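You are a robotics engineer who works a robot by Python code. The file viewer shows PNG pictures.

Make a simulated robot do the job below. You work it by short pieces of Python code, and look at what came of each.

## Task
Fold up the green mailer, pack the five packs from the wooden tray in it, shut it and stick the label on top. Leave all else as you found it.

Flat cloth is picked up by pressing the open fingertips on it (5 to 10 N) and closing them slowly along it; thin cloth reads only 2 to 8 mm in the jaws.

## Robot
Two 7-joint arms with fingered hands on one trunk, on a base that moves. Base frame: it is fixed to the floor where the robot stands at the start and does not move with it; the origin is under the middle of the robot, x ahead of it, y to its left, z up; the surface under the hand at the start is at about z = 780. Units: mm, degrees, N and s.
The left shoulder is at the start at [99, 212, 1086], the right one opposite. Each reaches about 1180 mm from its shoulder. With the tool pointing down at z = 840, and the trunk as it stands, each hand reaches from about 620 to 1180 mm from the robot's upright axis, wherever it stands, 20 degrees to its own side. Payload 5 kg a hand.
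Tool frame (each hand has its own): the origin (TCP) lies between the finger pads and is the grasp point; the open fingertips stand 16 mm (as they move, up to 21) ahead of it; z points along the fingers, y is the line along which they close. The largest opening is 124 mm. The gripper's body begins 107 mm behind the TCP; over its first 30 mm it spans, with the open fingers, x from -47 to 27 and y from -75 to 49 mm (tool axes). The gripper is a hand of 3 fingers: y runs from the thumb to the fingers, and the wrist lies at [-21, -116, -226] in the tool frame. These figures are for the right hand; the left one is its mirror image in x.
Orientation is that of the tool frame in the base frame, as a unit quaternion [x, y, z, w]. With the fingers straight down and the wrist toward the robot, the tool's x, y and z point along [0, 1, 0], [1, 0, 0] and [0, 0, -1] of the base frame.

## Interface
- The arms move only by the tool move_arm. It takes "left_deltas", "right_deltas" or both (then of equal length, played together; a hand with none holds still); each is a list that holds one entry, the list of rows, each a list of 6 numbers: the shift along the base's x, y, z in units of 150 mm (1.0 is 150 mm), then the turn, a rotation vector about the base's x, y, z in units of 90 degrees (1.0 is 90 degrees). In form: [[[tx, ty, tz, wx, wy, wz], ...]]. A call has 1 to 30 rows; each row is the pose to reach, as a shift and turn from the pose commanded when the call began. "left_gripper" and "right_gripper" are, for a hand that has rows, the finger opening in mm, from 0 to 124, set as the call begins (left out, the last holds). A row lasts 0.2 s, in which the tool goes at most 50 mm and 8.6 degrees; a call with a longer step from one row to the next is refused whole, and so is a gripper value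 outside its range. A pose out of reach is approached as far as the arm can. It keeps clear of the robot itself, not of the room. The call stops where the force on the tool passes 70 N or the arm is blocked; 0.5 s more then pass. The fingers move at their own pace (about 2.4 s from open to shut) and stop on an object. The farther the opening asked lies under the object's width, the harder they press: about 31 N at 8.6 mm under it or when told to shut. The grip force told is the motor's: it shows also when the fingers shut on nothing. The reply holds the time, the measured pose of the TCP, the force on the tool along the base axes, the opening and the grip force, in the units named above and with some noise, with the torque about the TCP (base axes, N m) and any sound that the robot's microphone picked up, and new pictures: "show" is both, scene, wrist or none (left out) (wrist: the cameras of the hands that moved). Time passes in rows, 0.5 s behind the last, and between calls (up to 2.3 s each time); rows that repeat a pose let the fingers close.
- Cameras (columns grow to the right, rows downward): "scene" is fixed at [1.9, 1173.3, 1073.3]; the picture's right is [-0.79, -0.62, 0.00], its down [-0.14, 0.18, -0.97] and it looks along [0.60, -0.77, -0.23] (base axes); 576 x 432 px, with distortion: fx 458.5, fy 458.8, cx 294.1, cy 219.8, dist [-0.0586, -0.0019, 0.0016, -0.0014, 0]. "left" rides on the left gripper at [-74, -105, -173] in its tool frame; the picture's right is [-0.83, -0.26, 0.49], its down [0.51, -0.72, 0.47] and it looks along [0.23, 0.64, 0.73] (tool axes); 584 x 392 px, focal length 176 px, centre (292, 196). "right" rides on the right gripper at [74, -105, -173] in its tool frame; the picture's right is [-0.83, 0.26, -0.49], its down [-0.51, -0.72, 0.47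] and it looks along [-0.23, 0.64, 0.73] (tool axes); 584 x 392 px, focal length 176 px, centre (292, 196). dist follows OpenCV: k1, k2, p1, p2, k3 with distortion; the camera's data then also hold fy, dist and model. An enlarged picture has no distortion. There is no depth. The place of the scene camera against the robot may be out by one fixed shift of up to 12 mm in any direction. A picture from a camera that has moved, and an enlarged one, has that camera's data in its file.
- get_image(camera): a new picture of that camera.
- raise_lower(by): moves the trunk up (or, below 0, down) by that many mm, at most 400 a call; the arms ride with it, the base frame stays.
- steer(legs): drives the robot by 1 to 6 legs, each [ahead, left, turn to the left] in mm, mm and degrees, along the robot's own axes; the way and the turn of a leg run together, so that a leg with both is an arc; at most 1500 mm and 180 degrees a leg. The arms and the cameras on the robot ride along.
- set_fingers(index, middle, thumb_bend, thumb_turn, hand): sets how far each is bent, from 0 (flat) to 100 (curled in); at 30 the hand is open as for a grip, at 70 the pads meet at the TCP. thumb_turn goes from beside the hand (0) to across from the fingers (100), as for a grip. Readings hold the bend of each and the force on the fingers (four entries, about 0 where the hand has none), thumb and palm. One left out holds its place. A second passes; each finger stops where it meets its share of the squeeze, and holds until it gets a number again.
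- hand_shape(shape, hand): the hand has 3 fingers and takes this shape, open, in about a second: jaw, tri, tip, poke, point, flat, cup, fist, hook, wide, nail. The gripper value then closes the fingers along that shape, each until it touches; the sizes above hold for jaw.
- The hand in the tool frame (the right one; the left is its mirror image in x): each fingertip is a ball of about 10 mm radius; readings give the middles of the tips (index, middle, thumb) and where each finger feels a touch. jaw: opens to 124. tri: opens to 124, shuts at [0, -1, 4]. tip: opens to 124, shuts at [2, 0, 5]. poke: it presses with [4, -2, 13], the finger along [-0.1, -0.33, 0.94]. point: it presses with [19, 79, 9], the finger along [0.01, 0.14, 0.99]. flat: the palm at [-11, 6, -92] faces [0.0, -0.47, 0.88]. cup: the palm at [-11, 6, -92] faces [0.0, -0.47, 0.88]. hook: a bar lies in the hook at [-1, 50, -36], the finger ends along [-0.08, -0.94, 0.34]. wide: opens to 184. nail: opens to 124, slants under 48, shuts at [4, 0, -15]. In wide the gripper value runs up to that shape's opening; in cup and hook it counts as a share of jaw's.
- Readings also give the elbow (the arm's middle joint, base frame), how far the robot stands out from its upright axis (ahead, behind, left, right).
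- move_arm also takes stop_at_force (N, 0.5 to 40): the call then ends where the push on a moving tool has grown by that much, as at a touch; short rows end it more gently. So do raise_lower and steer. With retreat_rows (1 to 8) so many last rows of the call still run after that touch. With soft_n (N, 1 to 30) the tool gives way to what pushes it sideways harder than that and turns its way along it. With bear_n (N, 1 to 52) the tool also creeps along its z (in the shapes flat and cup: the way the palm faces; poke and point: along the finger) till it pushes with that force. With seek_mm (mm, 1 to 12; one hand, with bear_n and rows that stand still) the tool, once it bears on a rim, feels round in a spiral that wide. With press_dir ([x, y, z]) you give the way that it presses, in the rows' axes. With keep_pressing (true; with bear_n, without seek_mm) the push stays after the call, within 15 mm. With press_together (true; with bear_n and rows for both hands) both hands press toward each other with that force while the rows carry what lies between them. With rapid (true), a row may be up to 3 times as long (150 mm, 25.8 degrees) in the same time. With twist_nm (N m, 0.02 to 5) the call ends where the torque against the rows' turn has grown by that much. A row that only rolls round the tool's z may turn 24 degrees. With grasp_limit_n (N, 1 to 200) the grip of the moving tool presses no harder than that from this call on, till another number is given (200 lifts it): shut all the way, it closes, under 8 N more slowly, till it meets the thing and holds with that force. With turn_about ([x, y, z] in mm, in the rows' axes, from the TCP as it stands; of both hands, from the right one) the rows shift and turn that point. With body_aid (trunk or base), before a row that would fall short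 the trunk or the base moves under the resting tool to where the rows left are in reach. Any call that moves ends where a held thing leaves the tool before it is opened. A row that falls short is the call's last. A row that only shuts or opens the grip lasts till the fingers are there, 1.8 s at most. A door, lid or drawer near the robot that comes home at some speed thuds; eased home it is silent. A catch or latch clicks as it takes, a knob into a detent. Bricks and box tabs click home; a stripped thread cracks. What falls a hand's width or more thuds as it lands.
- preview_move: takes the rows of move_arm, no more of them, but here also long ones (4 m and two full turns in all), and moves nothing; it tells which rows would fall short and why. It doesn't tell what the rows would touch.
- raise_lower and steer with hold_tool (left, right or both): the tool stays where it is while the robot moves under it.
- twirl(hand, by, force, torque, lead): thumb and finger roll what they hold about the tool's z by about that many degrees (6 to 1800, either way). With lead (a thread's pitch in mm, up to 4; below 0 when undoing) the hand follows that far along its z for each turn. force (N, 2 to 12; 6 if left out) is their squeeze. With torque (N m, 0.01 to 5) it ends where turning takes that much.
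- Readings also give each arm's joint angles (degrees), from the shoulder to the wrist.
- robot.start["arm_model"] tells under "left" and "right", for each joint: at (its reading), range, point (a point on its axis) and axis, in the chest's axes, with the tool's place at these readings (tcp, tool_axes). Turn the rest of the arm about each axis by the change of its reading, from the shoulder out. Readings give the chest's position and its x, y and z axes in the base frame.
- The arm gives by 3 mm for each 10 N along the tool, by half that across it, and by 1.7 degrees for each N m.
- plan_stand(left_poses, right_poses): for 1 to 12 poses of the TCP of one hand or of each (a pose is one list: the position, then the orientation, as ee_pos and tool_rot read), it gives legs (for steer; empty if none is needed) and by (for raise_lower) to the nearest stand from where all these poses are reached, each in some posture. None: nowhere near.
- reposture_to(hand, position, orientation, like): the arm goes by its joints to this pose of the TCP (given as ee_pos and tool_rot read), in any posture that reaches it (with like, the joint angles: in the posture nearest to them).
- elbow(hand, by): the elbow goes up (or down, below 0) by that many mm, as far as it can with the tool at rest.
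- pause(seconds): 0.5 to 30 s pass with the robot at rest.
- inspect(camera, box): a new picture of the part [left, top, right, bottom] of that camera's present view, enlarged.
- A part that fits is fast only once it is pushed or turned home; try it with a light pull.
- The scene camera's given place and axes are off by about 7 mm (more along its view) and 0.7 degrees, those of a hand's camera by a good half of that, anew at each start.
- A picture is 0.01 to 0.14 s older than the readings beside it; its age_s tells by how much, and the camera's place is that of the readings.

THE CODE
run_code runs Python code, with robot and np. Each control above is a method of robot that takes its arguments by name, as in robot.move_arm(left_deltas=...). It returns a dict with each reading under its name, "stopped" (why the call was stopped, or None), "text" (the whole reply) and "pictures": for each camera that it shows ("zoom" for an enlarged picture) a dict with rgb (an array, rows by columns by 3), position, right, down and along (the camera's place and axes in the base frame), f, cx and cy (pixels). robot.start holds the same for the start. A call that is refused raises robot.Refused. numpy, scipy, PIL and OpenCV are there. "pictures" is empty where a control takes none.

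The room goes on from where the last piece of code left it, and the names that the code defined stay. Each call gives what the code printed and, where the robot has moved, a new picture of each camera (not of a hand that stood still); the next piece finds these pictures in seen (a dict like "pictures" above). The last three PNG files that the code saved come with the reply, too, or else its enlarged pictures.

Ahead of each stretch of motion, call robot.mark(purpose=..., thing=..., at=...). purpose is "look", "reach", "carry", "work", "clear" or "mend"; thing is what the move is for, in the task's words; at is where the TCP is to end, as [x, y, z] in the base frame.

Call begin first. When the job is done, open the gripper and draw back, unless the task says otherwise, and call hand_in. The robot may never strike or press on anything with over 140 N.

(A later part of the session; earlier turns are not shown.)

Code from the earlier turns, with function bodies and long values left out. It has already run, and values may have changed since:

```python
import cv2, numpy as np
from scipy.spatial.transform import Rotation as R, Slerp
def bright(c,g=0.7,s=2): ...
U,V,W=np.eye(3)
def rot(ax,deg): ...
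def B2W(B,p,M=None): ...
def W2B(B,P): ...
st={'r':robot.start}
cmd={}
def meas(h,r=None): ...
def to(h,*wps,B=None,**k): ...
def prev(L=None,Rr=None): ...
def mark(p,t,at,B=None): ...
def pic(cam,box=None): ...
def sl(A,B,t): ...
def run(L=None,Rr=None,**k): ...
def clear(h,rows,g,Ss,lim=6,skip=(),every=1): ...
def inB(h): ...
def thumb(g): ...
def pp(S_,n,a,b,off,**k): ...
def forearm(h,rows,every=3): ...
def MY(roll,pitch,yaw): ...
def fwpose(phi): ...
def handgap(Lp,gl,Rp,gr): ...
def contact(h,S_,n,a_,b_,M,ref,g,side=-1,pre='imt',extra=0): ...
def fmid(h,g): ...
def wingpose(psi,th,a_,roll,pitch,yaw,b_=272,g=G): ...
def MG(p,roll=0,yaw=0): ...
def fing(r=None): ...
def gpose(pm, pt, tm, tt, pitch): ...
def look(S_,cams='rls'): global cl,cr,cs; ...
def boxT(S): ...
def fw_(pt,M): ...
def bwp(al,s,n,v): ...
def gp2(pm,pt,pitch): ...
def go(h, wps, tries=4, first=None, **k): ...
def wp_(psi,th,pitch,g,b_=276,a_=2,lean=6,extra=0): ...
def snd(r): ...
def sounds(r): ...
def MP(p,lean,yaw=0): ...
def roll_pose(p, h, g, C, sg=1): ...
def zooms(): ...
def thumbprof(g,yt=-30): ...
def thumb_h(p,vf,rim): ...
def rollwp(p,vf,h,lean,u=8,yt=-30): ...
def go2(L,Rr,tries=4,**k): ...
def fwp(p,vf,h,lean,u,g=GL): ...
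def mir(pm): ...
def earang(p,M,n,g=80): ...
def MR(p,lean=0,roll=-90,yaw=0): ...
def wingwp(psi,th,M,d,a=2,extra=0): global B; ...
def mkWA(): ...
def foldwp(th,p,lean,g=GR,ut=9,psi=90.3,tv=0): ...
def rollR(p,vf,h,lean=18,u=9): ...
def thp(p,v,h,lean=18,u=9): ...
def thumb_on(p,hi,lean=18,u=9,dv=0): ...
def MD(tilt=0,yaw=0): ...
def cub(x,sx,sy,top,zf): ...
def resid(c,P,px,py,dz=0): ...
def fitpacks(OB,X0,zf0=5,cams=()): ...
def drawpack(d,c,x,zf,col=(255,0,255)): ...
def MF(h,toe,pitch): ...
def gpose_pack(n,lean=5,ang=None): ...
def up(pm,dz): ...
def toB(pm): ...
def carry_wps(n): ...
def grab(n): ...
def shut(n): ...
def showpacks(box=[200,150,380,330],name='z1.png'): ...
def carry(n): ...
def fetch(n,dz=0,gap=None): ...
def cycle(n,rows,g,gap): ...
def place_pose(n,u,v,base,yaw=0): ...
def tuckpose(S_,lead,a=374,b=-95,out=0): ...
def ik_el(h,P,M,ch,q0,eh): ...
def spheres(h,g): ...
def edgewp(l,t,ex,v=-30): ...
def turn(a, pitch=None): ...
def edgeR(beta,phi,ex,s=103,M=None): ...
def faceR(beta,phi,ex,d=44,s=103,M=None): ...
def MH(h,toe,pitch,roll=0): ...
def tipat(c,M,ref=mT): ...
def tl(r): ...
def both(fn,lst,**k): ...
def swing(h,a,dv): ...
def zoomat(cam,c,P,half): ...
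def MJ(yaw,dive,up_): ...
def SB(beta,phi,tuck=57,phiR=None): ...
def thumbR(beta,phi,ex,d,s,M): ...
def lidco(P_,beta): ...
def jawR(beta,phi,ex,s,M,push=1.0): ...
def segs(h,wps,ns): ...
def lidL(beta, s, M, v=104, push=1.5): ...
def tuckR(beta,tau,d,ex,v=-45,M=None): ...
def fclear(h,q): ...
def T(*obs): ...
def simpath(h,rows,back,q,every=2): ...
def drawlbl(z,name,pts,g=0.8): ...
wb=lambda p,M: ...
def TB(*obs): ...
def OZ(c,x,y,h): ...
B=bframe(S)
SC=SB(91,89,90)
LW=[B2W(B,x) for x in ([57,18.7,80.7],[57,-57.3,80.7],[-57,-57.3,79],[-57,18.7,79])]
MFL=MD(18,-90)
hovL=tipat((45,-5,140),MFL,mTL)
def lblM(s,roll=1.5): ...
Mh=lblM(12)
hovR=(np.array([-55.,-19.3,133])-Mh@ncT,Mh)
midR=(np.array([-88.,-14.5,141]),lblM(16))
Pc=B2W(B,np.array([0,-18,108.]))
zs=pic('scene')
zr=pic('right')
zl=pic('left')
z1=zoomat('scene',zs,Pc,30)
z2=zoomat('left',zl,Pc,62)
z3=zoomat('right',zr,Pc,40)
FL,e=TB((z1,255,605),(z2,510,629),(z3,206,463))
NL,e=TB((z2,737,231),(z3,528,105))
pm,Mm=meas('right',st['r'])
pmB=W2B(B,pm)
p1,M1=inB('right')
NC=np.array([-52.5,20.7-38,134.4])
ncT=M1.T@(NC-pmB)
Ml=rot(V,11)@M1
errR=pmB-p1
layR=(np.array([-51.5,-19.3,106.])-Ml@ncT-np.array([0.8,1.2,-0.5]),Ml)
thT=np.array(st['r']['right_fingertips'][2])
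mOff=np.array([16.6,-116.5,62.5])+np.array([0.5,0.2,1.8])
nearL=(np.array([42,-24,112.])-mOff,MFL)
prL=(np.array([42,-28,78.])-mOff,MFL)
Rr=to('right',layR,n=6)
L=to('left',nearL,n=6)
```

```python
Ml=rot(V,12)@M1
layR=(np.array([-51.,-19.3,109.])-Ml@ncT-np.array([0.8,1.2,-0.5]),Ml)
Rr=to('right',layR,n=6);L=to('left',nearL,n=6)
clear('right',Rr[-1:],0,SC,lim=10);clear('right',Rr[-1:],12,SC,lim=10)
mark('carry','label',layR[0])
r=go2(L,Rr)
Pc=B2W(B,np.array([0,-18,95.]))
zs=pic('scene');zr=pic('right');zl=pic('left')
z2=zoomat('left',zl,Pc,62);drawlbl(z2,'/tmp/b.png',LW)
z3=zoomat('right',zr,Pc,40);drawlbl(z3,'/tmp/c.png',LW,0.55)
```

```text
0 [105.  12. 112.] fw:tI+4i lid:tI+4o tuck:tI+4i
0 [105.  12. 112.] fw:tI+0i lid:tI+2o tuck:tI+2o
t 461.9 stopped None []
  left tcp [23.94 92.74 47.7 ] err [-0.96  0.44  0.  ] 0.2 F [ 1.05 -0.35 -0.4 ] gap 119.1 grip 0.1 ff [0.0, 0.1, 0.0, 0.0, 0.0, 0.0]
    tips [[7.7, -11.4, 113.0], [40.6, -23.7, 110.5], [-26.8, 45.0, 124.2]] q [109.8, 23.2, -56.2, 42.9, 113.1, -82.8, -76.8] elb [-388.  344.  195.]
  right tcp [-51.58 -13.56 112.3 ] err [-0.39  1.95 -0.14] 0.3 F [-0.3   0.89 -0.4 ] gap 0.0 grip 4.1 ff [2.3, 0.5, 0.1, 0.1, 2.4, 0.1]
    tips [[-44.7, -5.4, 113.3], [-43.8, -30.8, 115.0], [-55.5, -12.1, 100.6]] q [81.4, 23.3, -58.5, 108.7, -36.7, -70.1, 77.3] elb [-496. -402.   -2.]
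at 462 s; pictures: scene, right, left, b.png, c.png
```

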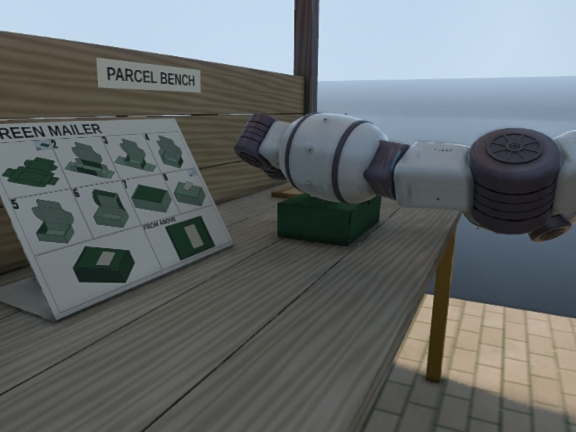

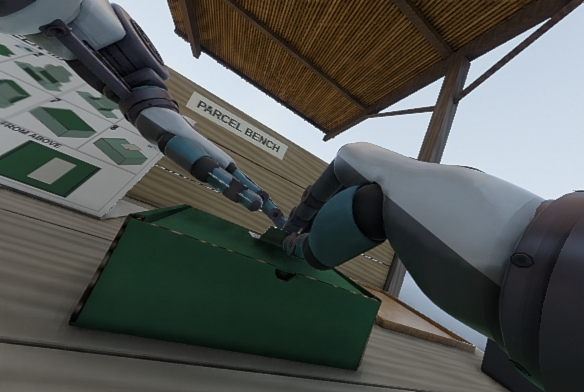

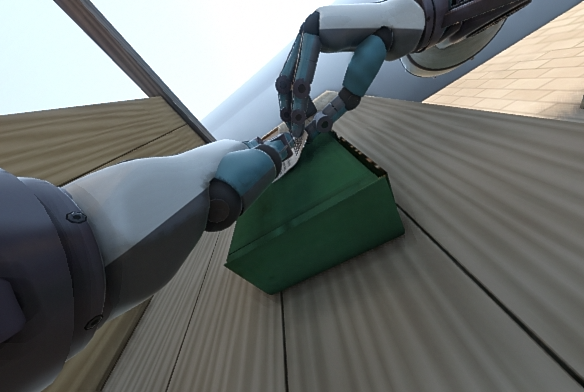

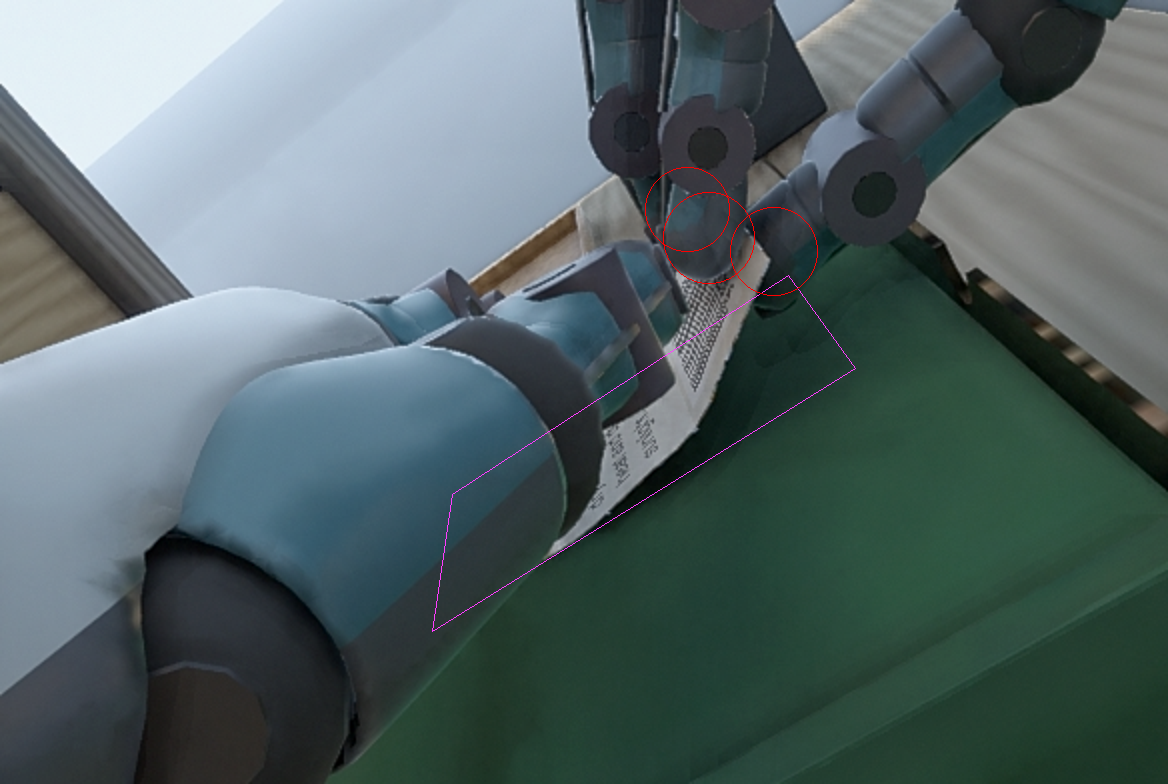

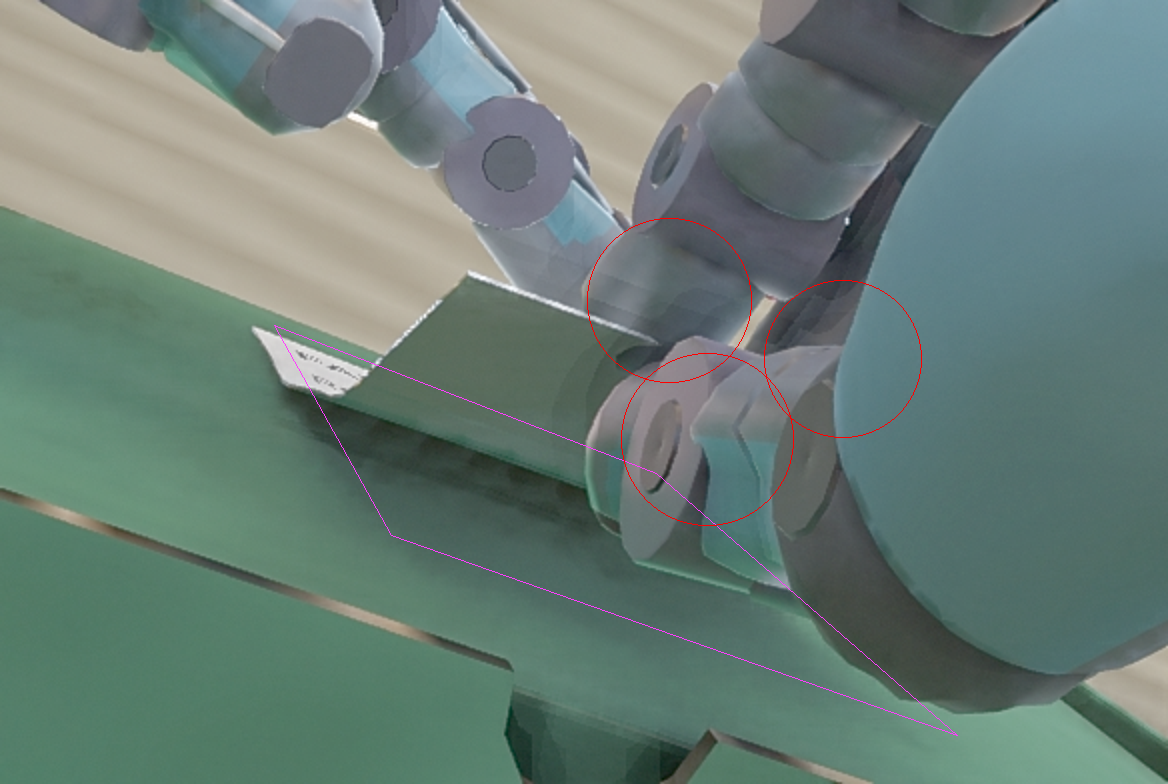

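```python
print('NL',TB((z2,769,262),(z3,469,273)))
print('FL',OZ(z3,253,328,81),OZ(z3,253,328,80),OZ(z3,253,328,79),OZ(z3,253,328,82))
print('left edge',OZ(z2,552,553,81),OZ(z2,608,514,81),OZ(z3,284,383,81))
print('kink',TB((z2,697,430),(z3,340,395)),TB((z2,608,514),(z3,284,383)))
```

```text
NL (array([-52.6,  21.1, 108.6]), array([1., 1.]))
FL [41.9 24.5 81. ] [49.4 23.2 80. ] [57.  21.9 79. ] [34.4 25.8 82. ]
left edge [21.8 18.4 81. ] [ 6.1 17.  81. ] [ 1.  24.5 81. ]
kink (array([-21.9,  21.5,  86.8]), array([1.3, 1.3])) (array([ 4.7, 23.2, 81.9]), array([1.6, 1.6]))
at 462 s; pictures: none, as the robot has not moved
```

```python
mOff=np.array([16.6,-116.5,62.8])
prL=(np.array([42,-27,78.])-mOff,MFL)
L=segs('left',[(np.array([42,-27,94.])-mOff,MFL),prL],[2,4]);L+=[L[-1]]*3
p,M=inB('right');Rr=segs('right',[(p+[0.5,-1.5,0],M)],[2])
mark('work','label',prL[0])
r=go2(L,Rr)
print(r['left_touch'] if 'left_touch' in r else None, r.get('right_touch'))
zs=pic('scene');zr=pic('right');zl=pic('left')
z2=zoomat('left',zl,Pc,62);drawlbl(z2,'/tmp/b.png',LW)
z3=zoomat('right',zr,Pc,40);drawlbl(z3,'/tmp/c.png',LW,0.55)
```

```text
t 464.2 stopped None []
  left tcp [24.79 90.27 20.1 ] err [-0.61  0.77  4.9 ] 1.3 F [-0.6  -0.37  7.7 ] gap 0.0 grip 0.0 ff [2.9, 4.3, 0.1, 0.0, 0.1, 0.1]
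    tips [[8.7, -12.0, 88.5], [39.5, -25.9, 87.6], [-26.1, 44.2, 97.5]] q [107.8, 22.3, -55.0, 41.1, 113.1, -82.1, -79.5] elb [-392.  340.  180.]
  right tcp [-48.21 -15.81 112.5 ] err [2.48 1.2  0.06] 0.3 F [ 0.87  0.2  -1.  ] gap 0.0 grip 3.7 ff [2.3, 0.5, 0.1, 0.0, 2.6, 0.0]
    tips [[-41.3, -7.7, 113.5], [-40.4, -33.1, 115.2], [-52.1, -14.4, 100.8]] q [81.4, 23.4, -58.4, 108.6, -36.7, -69.9, 77.3] elb [-496. -405.   -2.]
[[-18.5, 117.0, -23.3], [15.5, 130.2, -17.7], None] [[6.5, -3.5, 4.3], [-16.9, -1.5, 4.4], [1.0, -4.1, 3.5]]
at 464 s; pictures: scene, left, b.png, c.png
```

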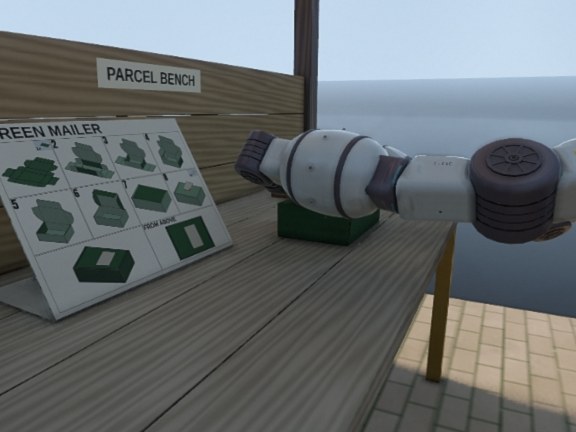

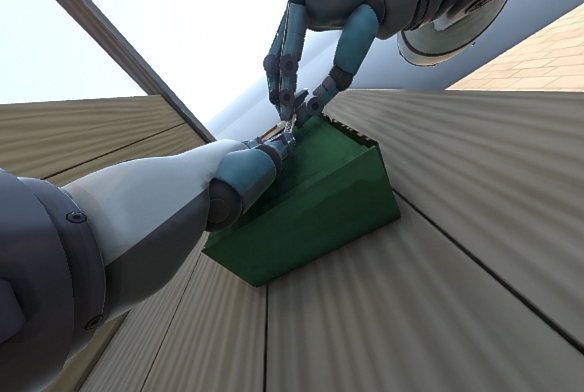

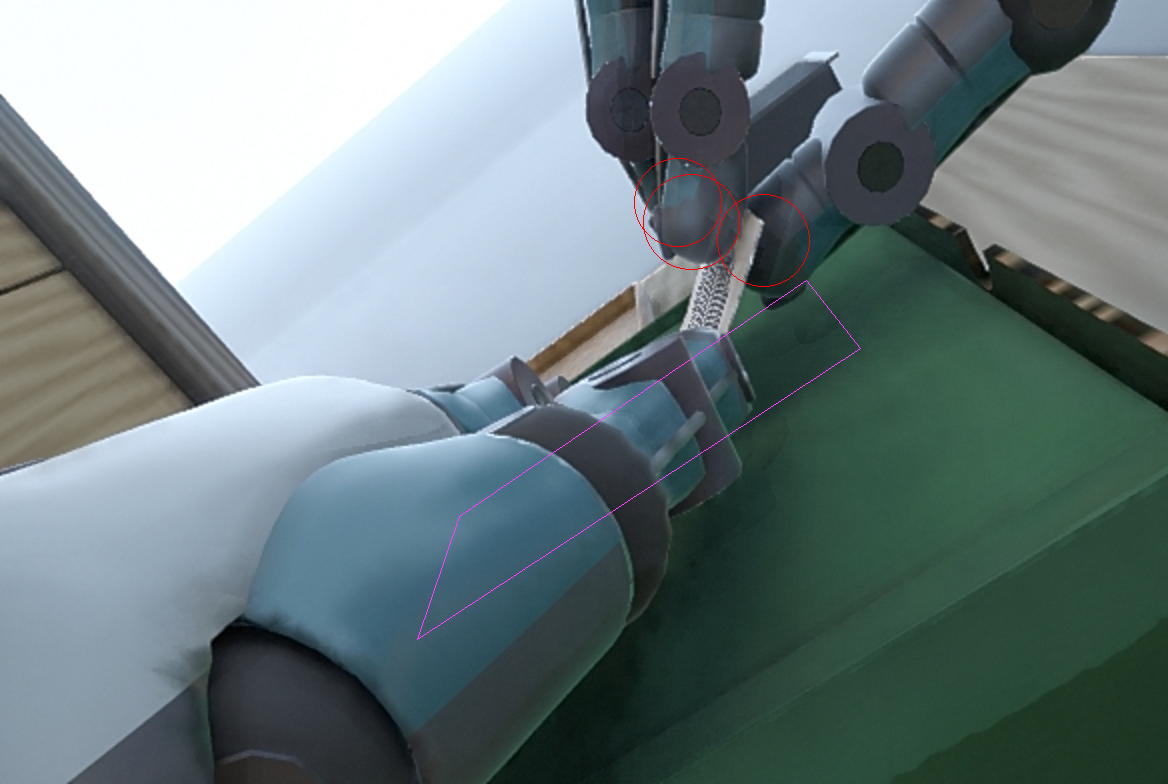

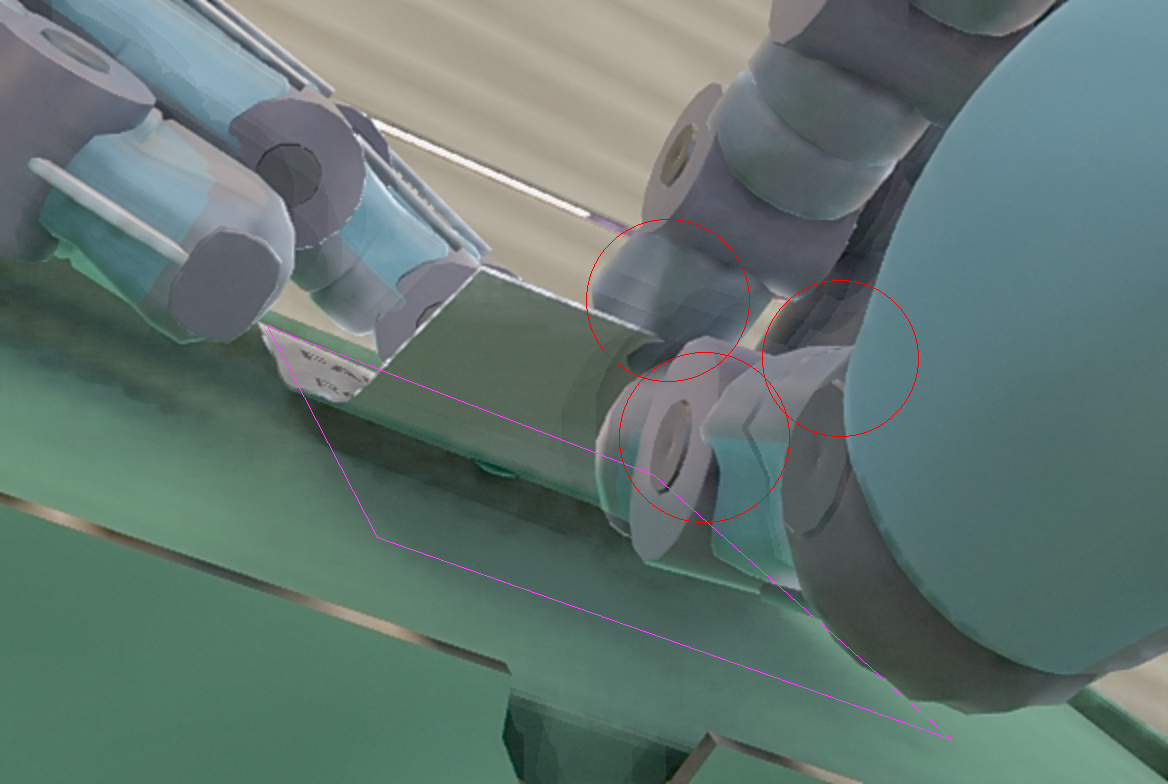

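```python
prL2=(prL[0]+[0,0,-7],MFL)
L=segs('left',[prL2],[2]);L+=[L[-1]]*4
p,M=inB('right');Rr=segs('right',[(p+[-0.5,0,2],M)],[3])
mark('work','label',prL2[0])
r=go2(L,Rr,rg=12)
print(r.get('left_touch'), r.get('right_touch'),r['right_fingertips'])
zs=pic('scene');zr=pic('right');zl=pic('left')
Pn=B2W(B,np.array([-45,-15,98.]))
z2=zoomat('left',zl,Pn,33);drawlbl(z2,'/tmp/b.png',LW)
z3=zoomat('right',zr,Pc,40);drawlbl(z3,'/tmp/c.png',LW,0.55)
```

```text
t 465.9 stopped None []
  left tcp [23.76 88.15 15.5 ] err [-1.64 -1.35  7.3 ] 2.3 F [ 0.1  -0.44 10.4 ] gap 119.1 grip 0.0 ff [2.1, 9.1, 0.1, 0.0, 0.0, 0.0]
    tips [[6.7, -12.8, 88.6], [38.7, -27.1, 87.4], [-27.1, 43.5, 93.7]] q [107.9, 22.7, -56.7, 40.9, 115.7, -81.1, -80.4] elb [-391.  340.  180.]
  right tcp [-51.31 -16.3  115.  ] err [-0.12  0.71  0.56] 0.3 F [ 0.68 -0.58  0.2 ] gap 15.6 grip 0.0 ff [0.1, 0.0, 0.0, 0.0, 0.4, 0.0]
    tips [[-39.0, -9.7, 127.0], [-39.6, -34.3, 124.5], [-59.5, -14.0, 95.5]] q [81.6, 23.4, -58.2, 108.9, -36.4, -70.1, 76.9] elb [-497. -402.   -0.]
[[-18.0, 117.5, -25.5], [15.5, 131.6, -20.0], None] [None, None, [1.3, -11.9, 3.9]] [[8.5, 15.7, 4.5], [-16.2, 16.1, 5.2], [-0.2, -21.1, 2.9]]
at 466 s; pictures: scene, right, left, b.png, c.png
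```

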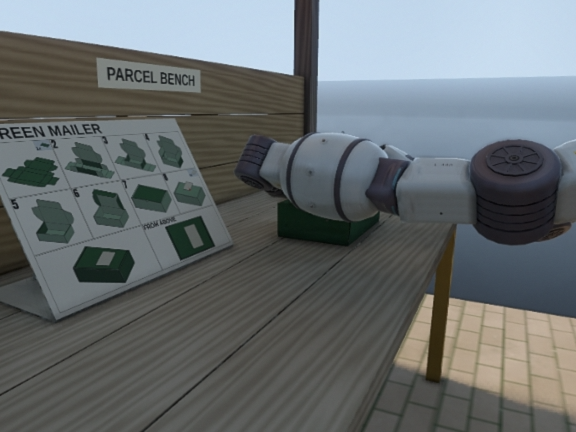

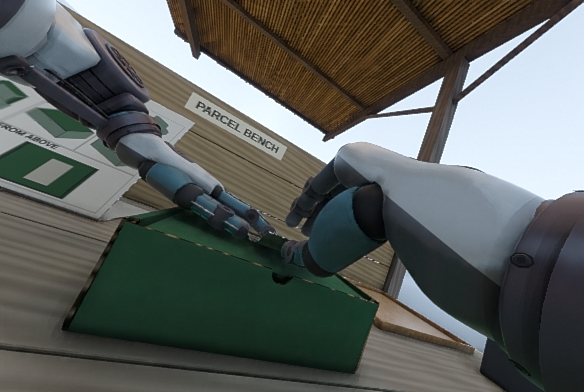

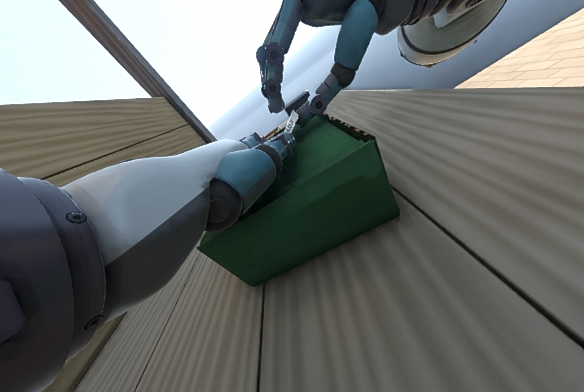

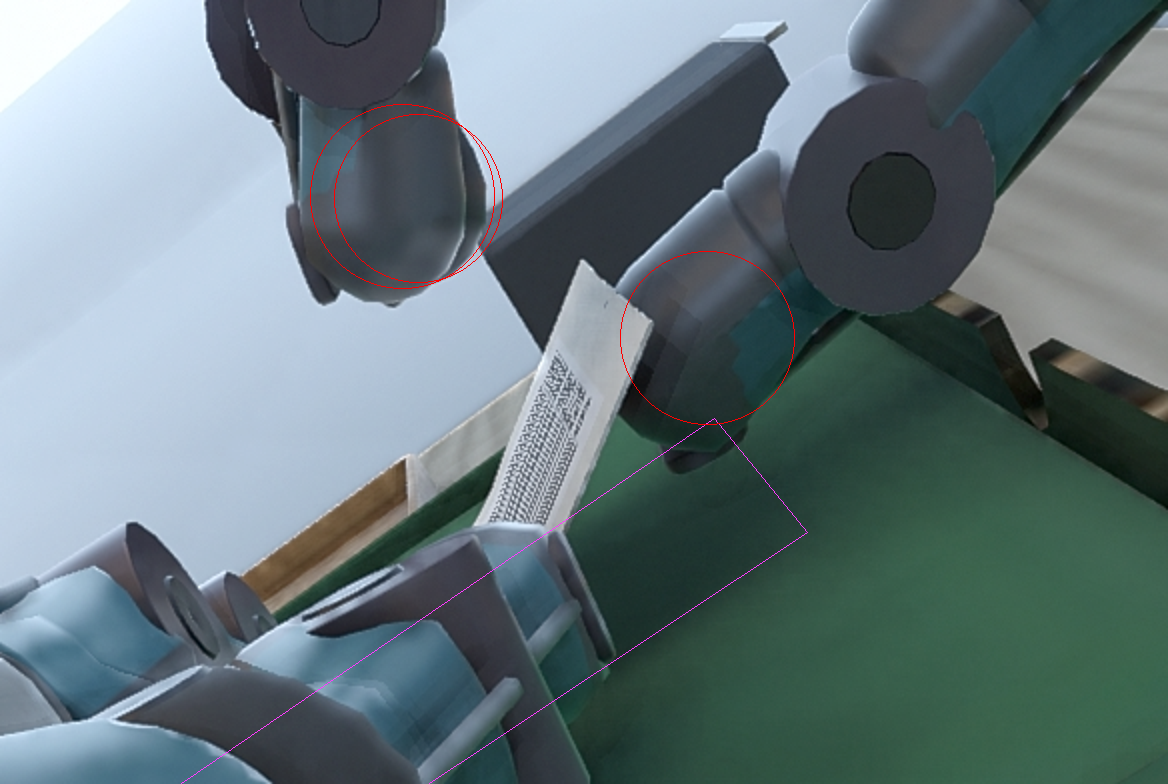

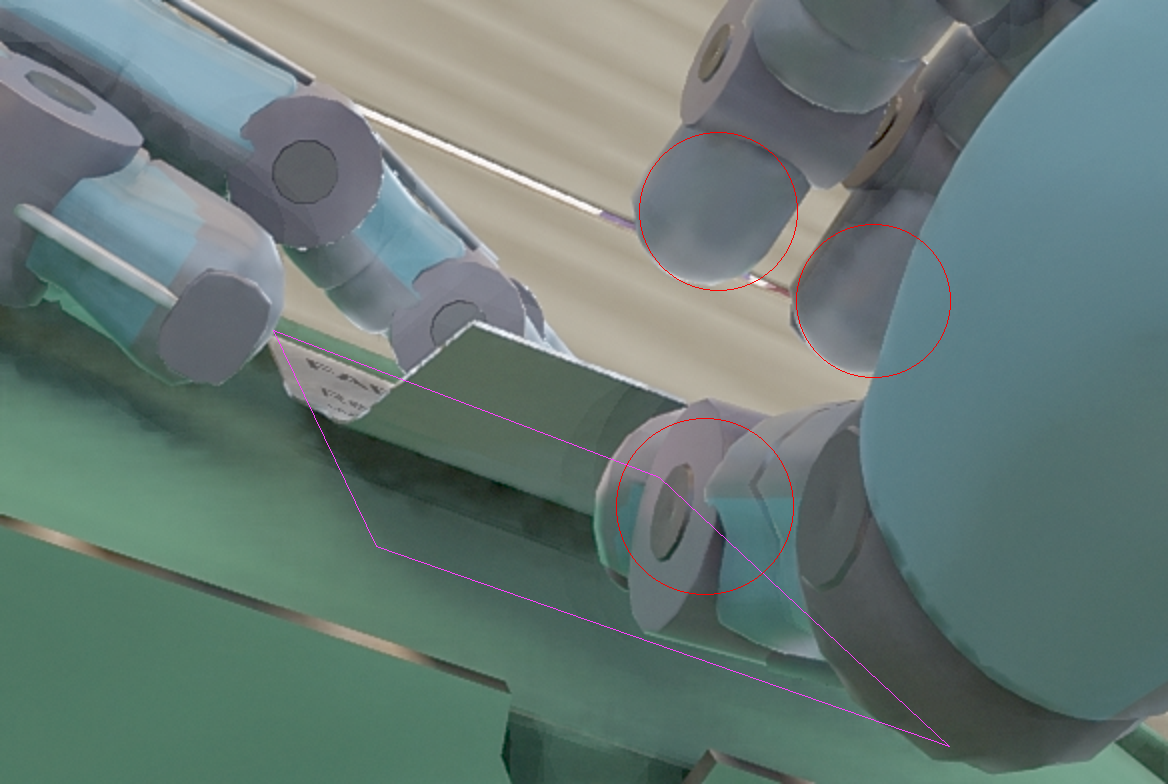

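```python
p,M=inB('right');thT=np.array(st['r']['right_fingertips'][2]);c0=p+M@thT;print(c0)
def rollp(c,a): 
    M_=rot(V,a)@M;return (np.asarray(c,float)-M_@thT,M_)
wp=[rollp(c0+[-2.5,0,0],15),rollp(c0+[-5,0,-0.5],30),rollp(c0+[-16,0,0],34)]
Rr=segs('right',wp,[3,3,3])
prev(None,Rr);clear('right',Rr,14,SC,lim=10);forearm('right',Rr)
print([handgap(cmd['left'],-1,x,14) for x in Rr])
for x in wp: print((x[0]+np.array(st['r']['right_fingertips'])@x[1].T).round(1).tolist())
```

```text
[-59.43 -14.78  94.92]
every row is in reach
right fingertips at the last pose, as now bent (base frame): [[578.0, 245.0, 890.0], [581.0, 220.0, 888.0], [545.0, 232.0, 874.0]]
0 [106.  11. 114.] fw:tI+3i lid:tI+5o tuck:tI+5o
1 [107.  11. 113.] fw:tI+4i lid:tI+7o tuck:tI+7o
2 [107.  11. 112.] fw:tI+6i lid:tT+8o tuck:tI+9o
3 [108.  11. 110.] fw:tI+8i lid:tT+7o
4 [108.  11. 109.] fw:tI+9i lid:tT+7o
5 [109.  11. 107.] lid:tT+7o
6 [105.  11. 107.] lid:tT+7o
7 [102.  11. 107.] lid:tT+7o tuck:tT+10i
8 [ 99.  11. 106.] lid:tT+7o tuck:tT+8i
  forearm 0 54 0.0 [83, 23, -57, 110, -30, -73, 73] [-332, -371, 6]
  forearm 3 69 0.0 [85, 20, -52, 109, -12, -80, 61] [-312, -348, 18]
  forearm 6 84 0.0 [87, 17, -47, 106, -2, -88, 55] [-297, -327, 29]
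  forearm 8 87 0.0 [88, 17, -47, 106, 1, -90, 54] [-294, -324, 32]
[(44, 'iD', 'iT'), (42, 'iD', 'iT'), (39, 'iD', 'iT'), (36, 'iD', 'iT'), (34, 'iD', 'iT'), (31, 'iD', 'iT'), (33, 'iD', 'iT'), (36, 'iD', 'iT'), (38, 'iD', 'iT')]
[[-33.9, -10.4, 120.0], [-35.2, -35.0, 117.8], [-61.9, -14.8, 94.9]]
[[-30.9, -10.4, 111.3], [-32.7, -35.0, 109.6], [-64.4, -14.8, 94.4]]
[[-40.8, -10.4, 109.5], [-42.7, -35.0, 107.9], [-75.4, -14.8, 94.9]]
at 466 s; pictures: scene
```

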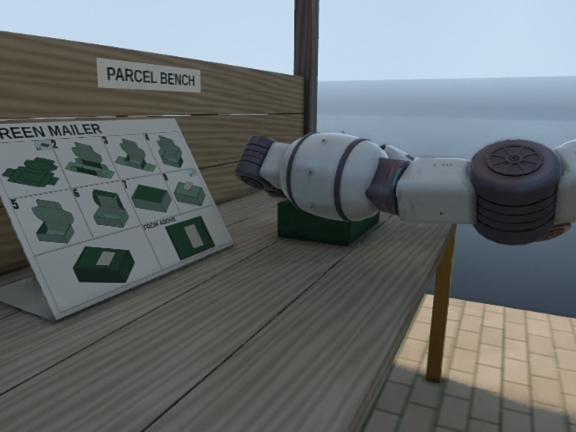

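```python
mark('clear','label',wp[-1][0])
r=run(None,Rr,stop_at_force=4)
print(r.get('left_touch'), r.get('right_touch'),r['right_fingertips'])
zs=pic('scene');zr=pic('right');zl=pic('left')
z2=zoomat('left',zl,Pn,33);drawlbl(z2,'/tmp/b.png',LW)
z3=zoomat('right',zr,Pc,40);drawlbl(z3,'/tmp/c.png',LW,0.55)
```

```text
t 468.9 stopped None []
  left tcp [25.39 88.07 17.4 ] err [-0.01 -1.43  9.2 ] 2.6 F [ 1.15 -1.2  13.1 ] gap 119.1 grip 0.1 ff [1.8, 11.8, 0.0, 0.1, 0.0, 0.0]
    tips [[8.3, -12.8, 87.6], [41.5, -25.2, 87.3], [-25.8, 43.6, 95.6]] q [107.8, 22.6, -56.6, 40.8, 115.9, -81.0, -80.6] elb [-394.  341.  182.]
  right tcp [-55.25 -15.97 107.3 ] err [2.44 1.04 0.8 ] 0.5 F [-0.17  0.56  0.2 ] gap 11.9 grip 0.1 ff [0.1, 0.0, 0.0, 0.0, 0.0, 0.1]
    tips [[-38.4, -9.3, 110.4], [-40.2, -33.9, 108.8], [-69.3, -14.0, 98.7]] q [89.9, 18.8, -50.3, 105.9, 2.6, -89.0, 57.5] elb [-445. -367.   48.]
[[-17.3, 116.0, -23.0], [15.4, 128.9, -18.0], None] None [[8.5, 15.7, 4.5], [-16.2, 16.1, 5.2], [0.1, -16.5, 1.7]]
at 469 s; pictures: scene, right, b.png, c.png
```

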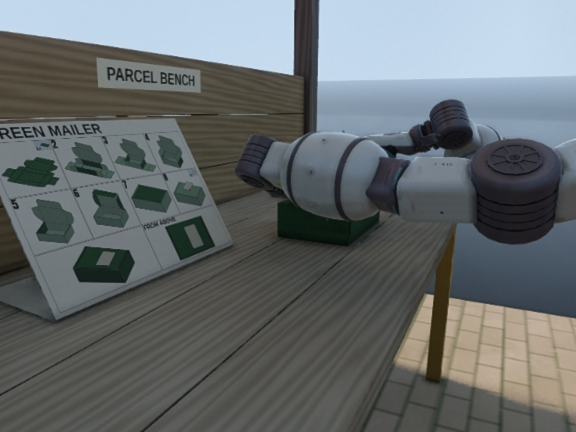

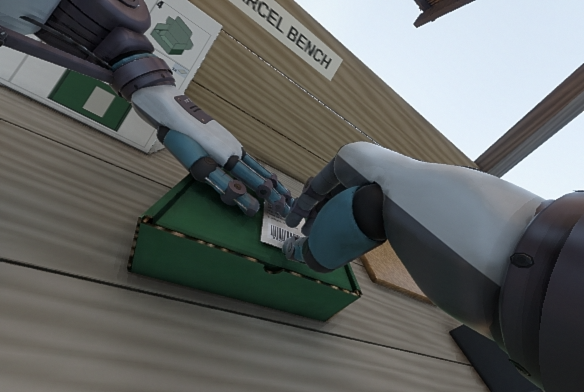

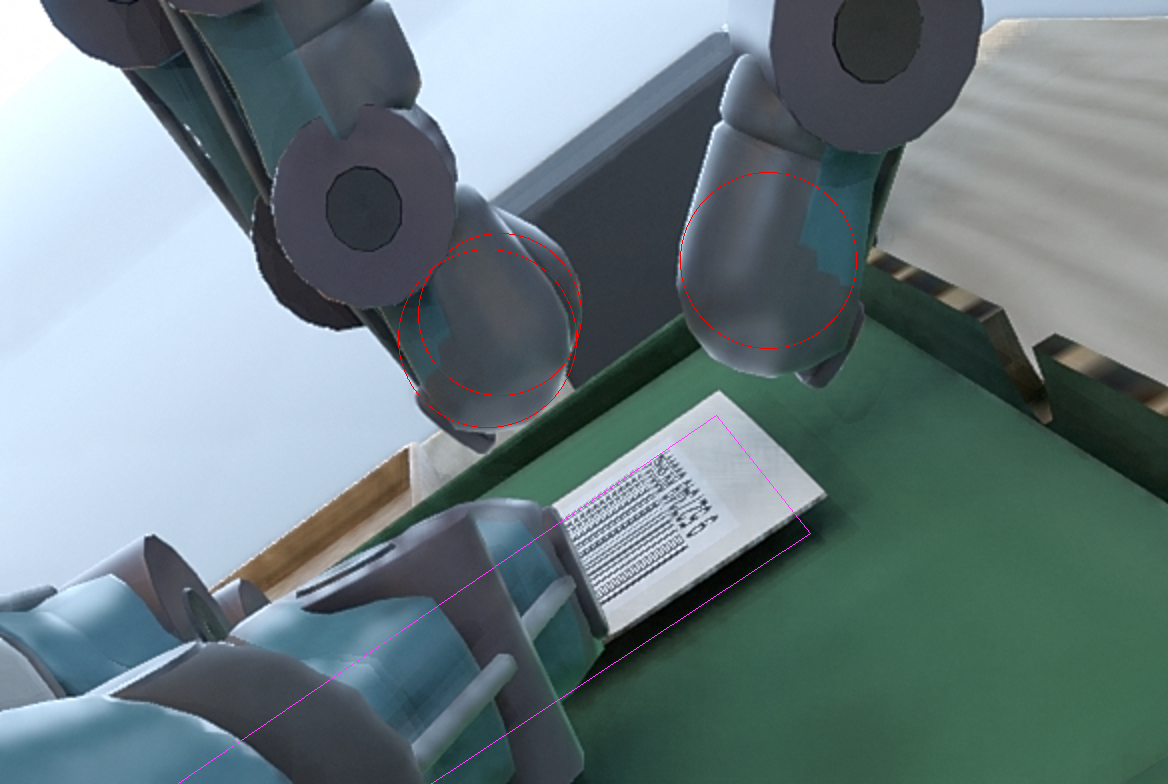

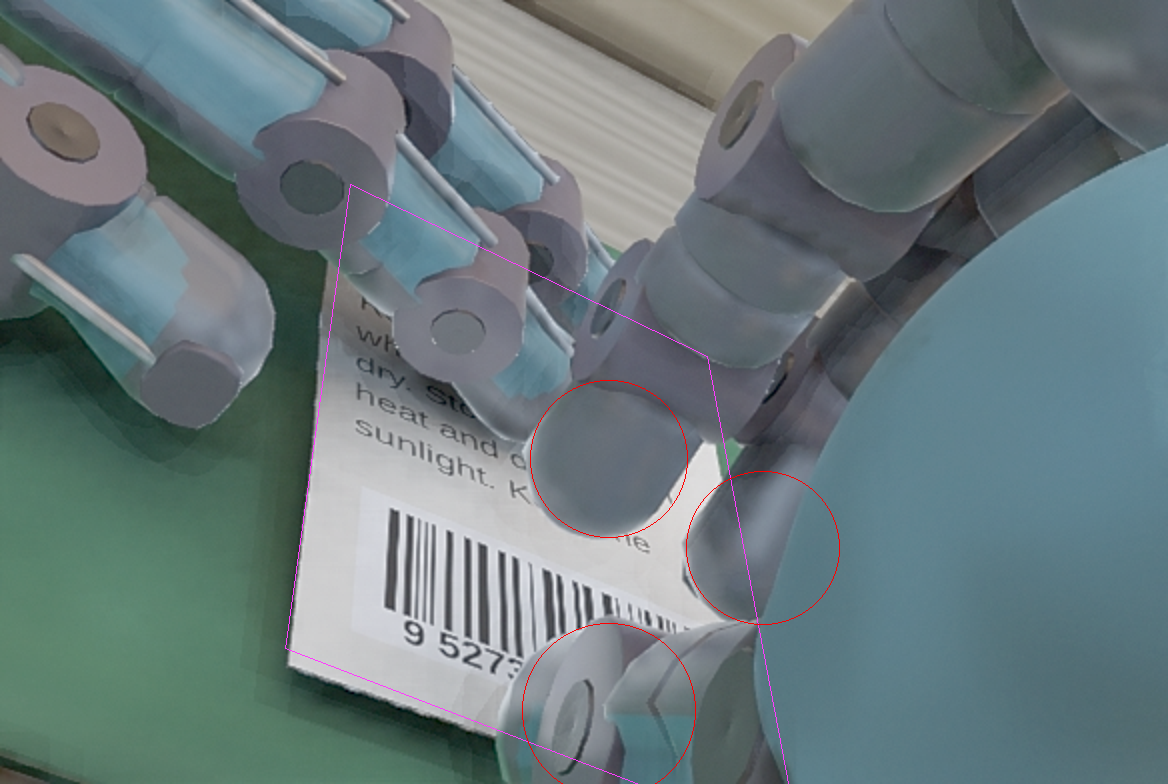

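```python
r=st['r'];print(r['left_fingertips'],r['left_bend'])
print('NL',TB((z2,827,495),(z3,288,665)))
mTL=np.array([16.6,130.1,-23.4]);iTL=np.array([-16.3,119.2,-29.7]);tTL=np.array([-50.8,69.1,-57.8])
MF2=rot(V,-10)@MD(8,-90)
for M_ in (MFL,MF2): print((M_@(iTL-mTL)).round(1),(M_@(tTL-mTL)).round(1))
def dab(u,v,h,M_=None):
    M_=MF2 if M_ is None else M_
    return tipat([u,v,h],M_,mTL)
L=segs('left',[tipat([40,-26,96],MFL,mTL),dab(14,-26,110),dab(-13,-26,104),dab(-13,-26,88)],[2,3,2,2])
restR=(np.array([-190,-110,200.]),MD(35,0))
p,M=inB('right')
Rr=to('right',(p+[-35,-8,30],M),restR,n=9)
prev(L,Rr);clear('left',L,-1,SC,lim=8);clear('right',Rr,[15,25,35,45,55,65,75,85,95],SC,lim=8);forearm('left',L,2);forearm('right',Rr)
print([handgap(l,-1,x,g) for l,x,g in zip(L,Rr,[15,25,35,45,55,65,75,85,95])])
for j in robot.start['arm_model']['left']['joints'] if 'joints' in robot.start['arm_model']['left'] else []: print(j['range'])
```

```text
[[-17.3, 119.1, -30.4], [15.8, 130.7, -25.5], [-51.0, 68.9, -57.9]] [0.0, 0.0, 71.0, 0.0]
NL (array([-60.8,  18.5,  80.9]), array([0.5, 0.5]))
[-32.9  12.3   2.6] [-67.4  68.6  13.9]
[-33.2  11.7  -1.1] [-70.8  65.2  13.5]
every row is in reach
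left fingertips at the last pose, as now bent (base frame): [[570.0, 238.0, 869.0], [605.0, 233.0, 870.0], [522.0, 281.0, 882.0]]
right fingertips at the last pose, as now bent (base frame): [[469.0, 125.0, 985.0], [475.0, 100.0, 985.0], [443.0, 109.0, 968.0]]
0 [181. 118.  21.] lid:mT-6o
1 [180. 118.  34.] lid:mT+6o
2 [174. 121.  45.] 
3 [167. 124.  55.] 
4 [161. 127.  66.] 
5 [148. 127.  63.] 
6 [134. 127.  60.] 
7 [134. 127.  52.] lid:iT+7o
8 [134. 127.  44.] lid:iT-1o
0 [ 90.  10. 115.] 
1 [ 72.   6. 130.] 
2 [ 54.  -2. 144.] 
3 [ 36. -12. 157.] 
4 [ 19. -24. 169.] 
5 [  3. -38. 180.] 
6 [-13. -55. 189.] 
7 [-27. -73. 197.] 
8 [-34. -82. 200.] 
  forearm 0 100 0.0 [109, 23, -58, 41, 114, -82, -79] [-235, 367, 189]
  forearm 2 129 0.0 [109, 26, -59, 50, 112, -79, -75] [-245, 395, 194]
  forearm 4 156 0.0 [110, 31, -61, 63, 105, -74, -70] [-261, 433, 203]
  forearm 6 148 0.0 [108, 35, -61, 70, 105, -72, -67] [-277, 457, 193]
  forearm 8 136 0.0 [107, 34, -61, 69, 105, -71, -68] [-279, 456, 186]
  forearm 0 100 0.0 [90, 19, -50, 107, 3, -91, 57] [-288, -341, 52]
  forearm 3 132 0.0 [90, 23, -49, 118, 4, -96, 56] [-295, -371, 58]
  forearm 6 164 0.0 [89, 29, -46, 129, 6, -96, 54] [-320, -425, 62]
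  forearm 8 182 0.0 [87, 34, -44, 133, 7, -95, 54] [-339, -458, 65]
[(42, 'iD', 'iD'), (54, 'tT', 'iT'), (65, 'tT', 'iT'), (79, 'tT', 'iT'), (94, 'iD', 'iT'), (110, 'iD', 'iT'), (127, 'iD', 'iT'), (155, 'iD', 'iT'), (171, 'iD', 'iT')]
at 469 s; pictures: scene
```

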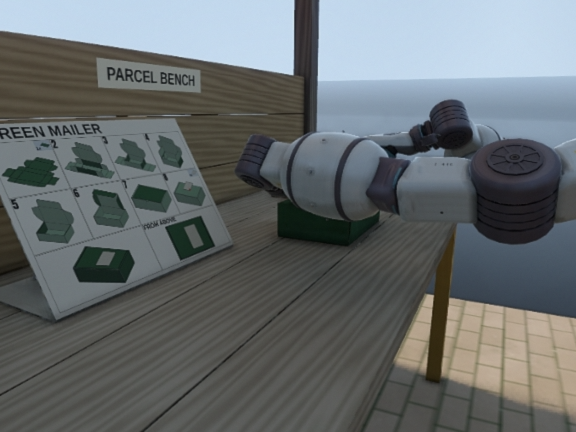

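```python
MF2=rot(W,19.5)@rot(V,-9)@MD(8,-90)
print((MF2@(iTL-mTL)).round(1),(MF2@(tTL-mTL)).round(1))
Mmid=sl(MFL,MF2,0.5) if False else Slerp([0,1],R.from_matrix([MFL,MF2]))(0.6).as_matrix()
L=[cmd['left']]+segs('left',[tipat([41,-26,98],MFL,mTL),dab(18,-32,112,Mmid),dab(-14,-40,104),dab(-14,-40,89),dab(-14,-40,71)],[2,3,3,1,3])
L+=[L[-1]]*2
p,M=inB('right')
Rr=to('right',(p+[-35,-8,30],M),restR,n=9);Rr+=[Rr[-1]]*(len(L)-len(Rr))
gs=np.minimum(15+10.5*np.arange(len(L)),124)
prev(L,Rr);clear('left',L,-1,SC,lim=6);forearm('left',L,3)
print([handgap(l,-1,x,g)[0] for l,x,g in zip(L,Rr,gs)])
for q in ((-14,1),(43,1),(43,-40)):
    x=[B2W(B,*dab(*q,88))];clear('left',x,-1,SC,lim=6);forearm('left',x)
```

```text
[-35.2  -0.1  -0.5] [-88.3  37.9  14.7]
every row is in reach
left fingertips at the last pose, as now bent (base frame): [[573.0, 212.0, 852.0], [607.0, 219.0, 853.0], [514.0, 237.0, 867.0]]
right fingertips at the last pose, as now bent (base frame): [[469.0, 125.0, 985.0], [475.0, 100.0, 985.0], [443.0, 109.0, 968.0]]
0 [182. 117.   8.] lid:mD-12o dL:tM+1o oL:tM+1i sL:tM-1o iL:tM-1o
1 [181. 118.  22.] lid:mT-5o
2 [181. 118.  36.] 
3 [166. 117.  44.] 
4 [152. 115.  53.] 
5 [137. 113.  62.] 
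6 [122. 110.  61.] 
7 [106. 106.  61.] 
8 [ 91. 103.  61.] 
9 [ 91. 103.  46.] lid:mT+0o
10 [ 91. 103.  40.] lid:mT-6o
11 [ 91. 103.  34.] lid:iT-11o
12 [ 91. 103.  28.] fw:tT+4o lid:mDT5-10i
13 [ 91. 103.  28.] fw:tT+4o lid:mDT5-10i
14 [ 91. 103.  28.] fw:tT+4o lid:mDT5-10i
  forearm 0 92 0.0 [108, 22, -58, 40, 114, -81, -81] [-235, 363, 184]
  forearm 3 123 0.0 [108, 28, -59, 54, 112, -75, -70] [-254, 409, 185]
  forearm 6 141 0.0 [106, 38, -61, 78, 99, -63, -48] [-294, 478, 184]
  forearm 9 134 0.0 [105, 41, -64, 89, 90, -58, -35] [-315, 503, 179]
  forearm 12 120 0.0 [103, 41, -64, 88, 89, -57, -36] [-317, 503, 172]
  forearm 14 120 0.0 [103, 41, -64, 88, 89, -57, -36] [-317, 503, 172]
[48, 59, 73, 80, 88, 98, 113, 128, 134, 146, 151, 156, 160, 160, 160]
0 [ 91. 144.  45.] lid:mT-1o
  forearm 0 115 0.0 [97, 41, -51, 88, 86, -66, -39] [-332, 503, 137]
0 [148. 144.  45.] lid:mT-2o
  forearm 0 130 0.0 [104, 37, -58, 76, 92, -63, -46] [-298, 478, 171]
0 [148. 103.  45.] lid:mT-2o
  forearm 0 133 0.0 [106, 35, -62, 77, 91, -60, -42] [-285, 463, 180]
at 469 s; pictures: scene
```

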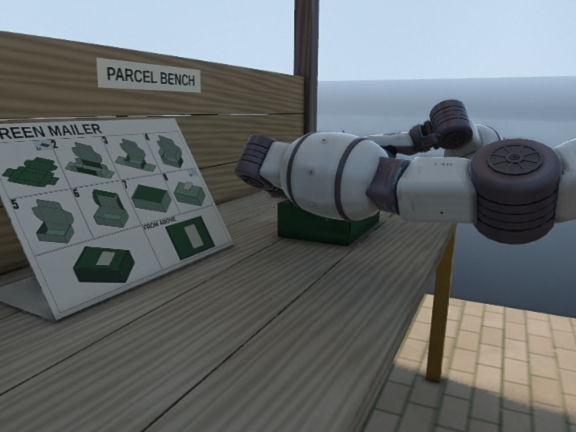

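```python
L=L[1:];Rr=Rr[:len(L)]
mark('work','label',dab(-14,-40,71)[0])
r=go2(L,Rr,rg=124)
print(r.get('left_touch'))
zs=pic('scene');zr=pic('right');zl=pic('left')
Pc=B2W(B,np.array([0,-18,82.]))
z3=zoomat('right',zr,Pc,28);drawlbl(z3,'/tmp/c.png',LW,0.7)
```

```text
t 472.2 stopped None []
  left tcp [-66.38  74.22  34.2 ] err [-1.1  -0.83  6.57] 2.3 F [-1.19  0.6  10.2 ] gap 0.0 grip 0.0 ff [5.7, 4.4, 0.0, 0.0, 0.0, 0.1]
    tips [[-51.4, -38.4, 84.0], [-16.0, -41.6, 86.3], [-104.4, -0.5, 94.8]] q [103.5, 42.3, -64.2, 89.1, 91.5, -54.8, -36.9] elb [-475.  479.  175.]
  right tcp [-189.46 -107.55  200.6 ] err [0.54 2.45 0.6 ] 0.0 F [-0.1   0.02  0.  ] gap 117.1 grip 0.2 ff [0.0, 0.0, 0.0, 0.0, 0.1, 0.1]
    tips [[-129.8, -100.1, 236.9], [-127.6, -123.9, 238.7], [-248.1, -107.9, 157.2]] q [87.1, 33.7, -44.3, 133.4, 6.9, -94.7, 53.8] elb [-493. -483.   66.]
[[-17.5, 119.0, -25.6], [14.3, 131.1, -17.7], None]
at 472 s; pictures: scene, right, left, c.png
```

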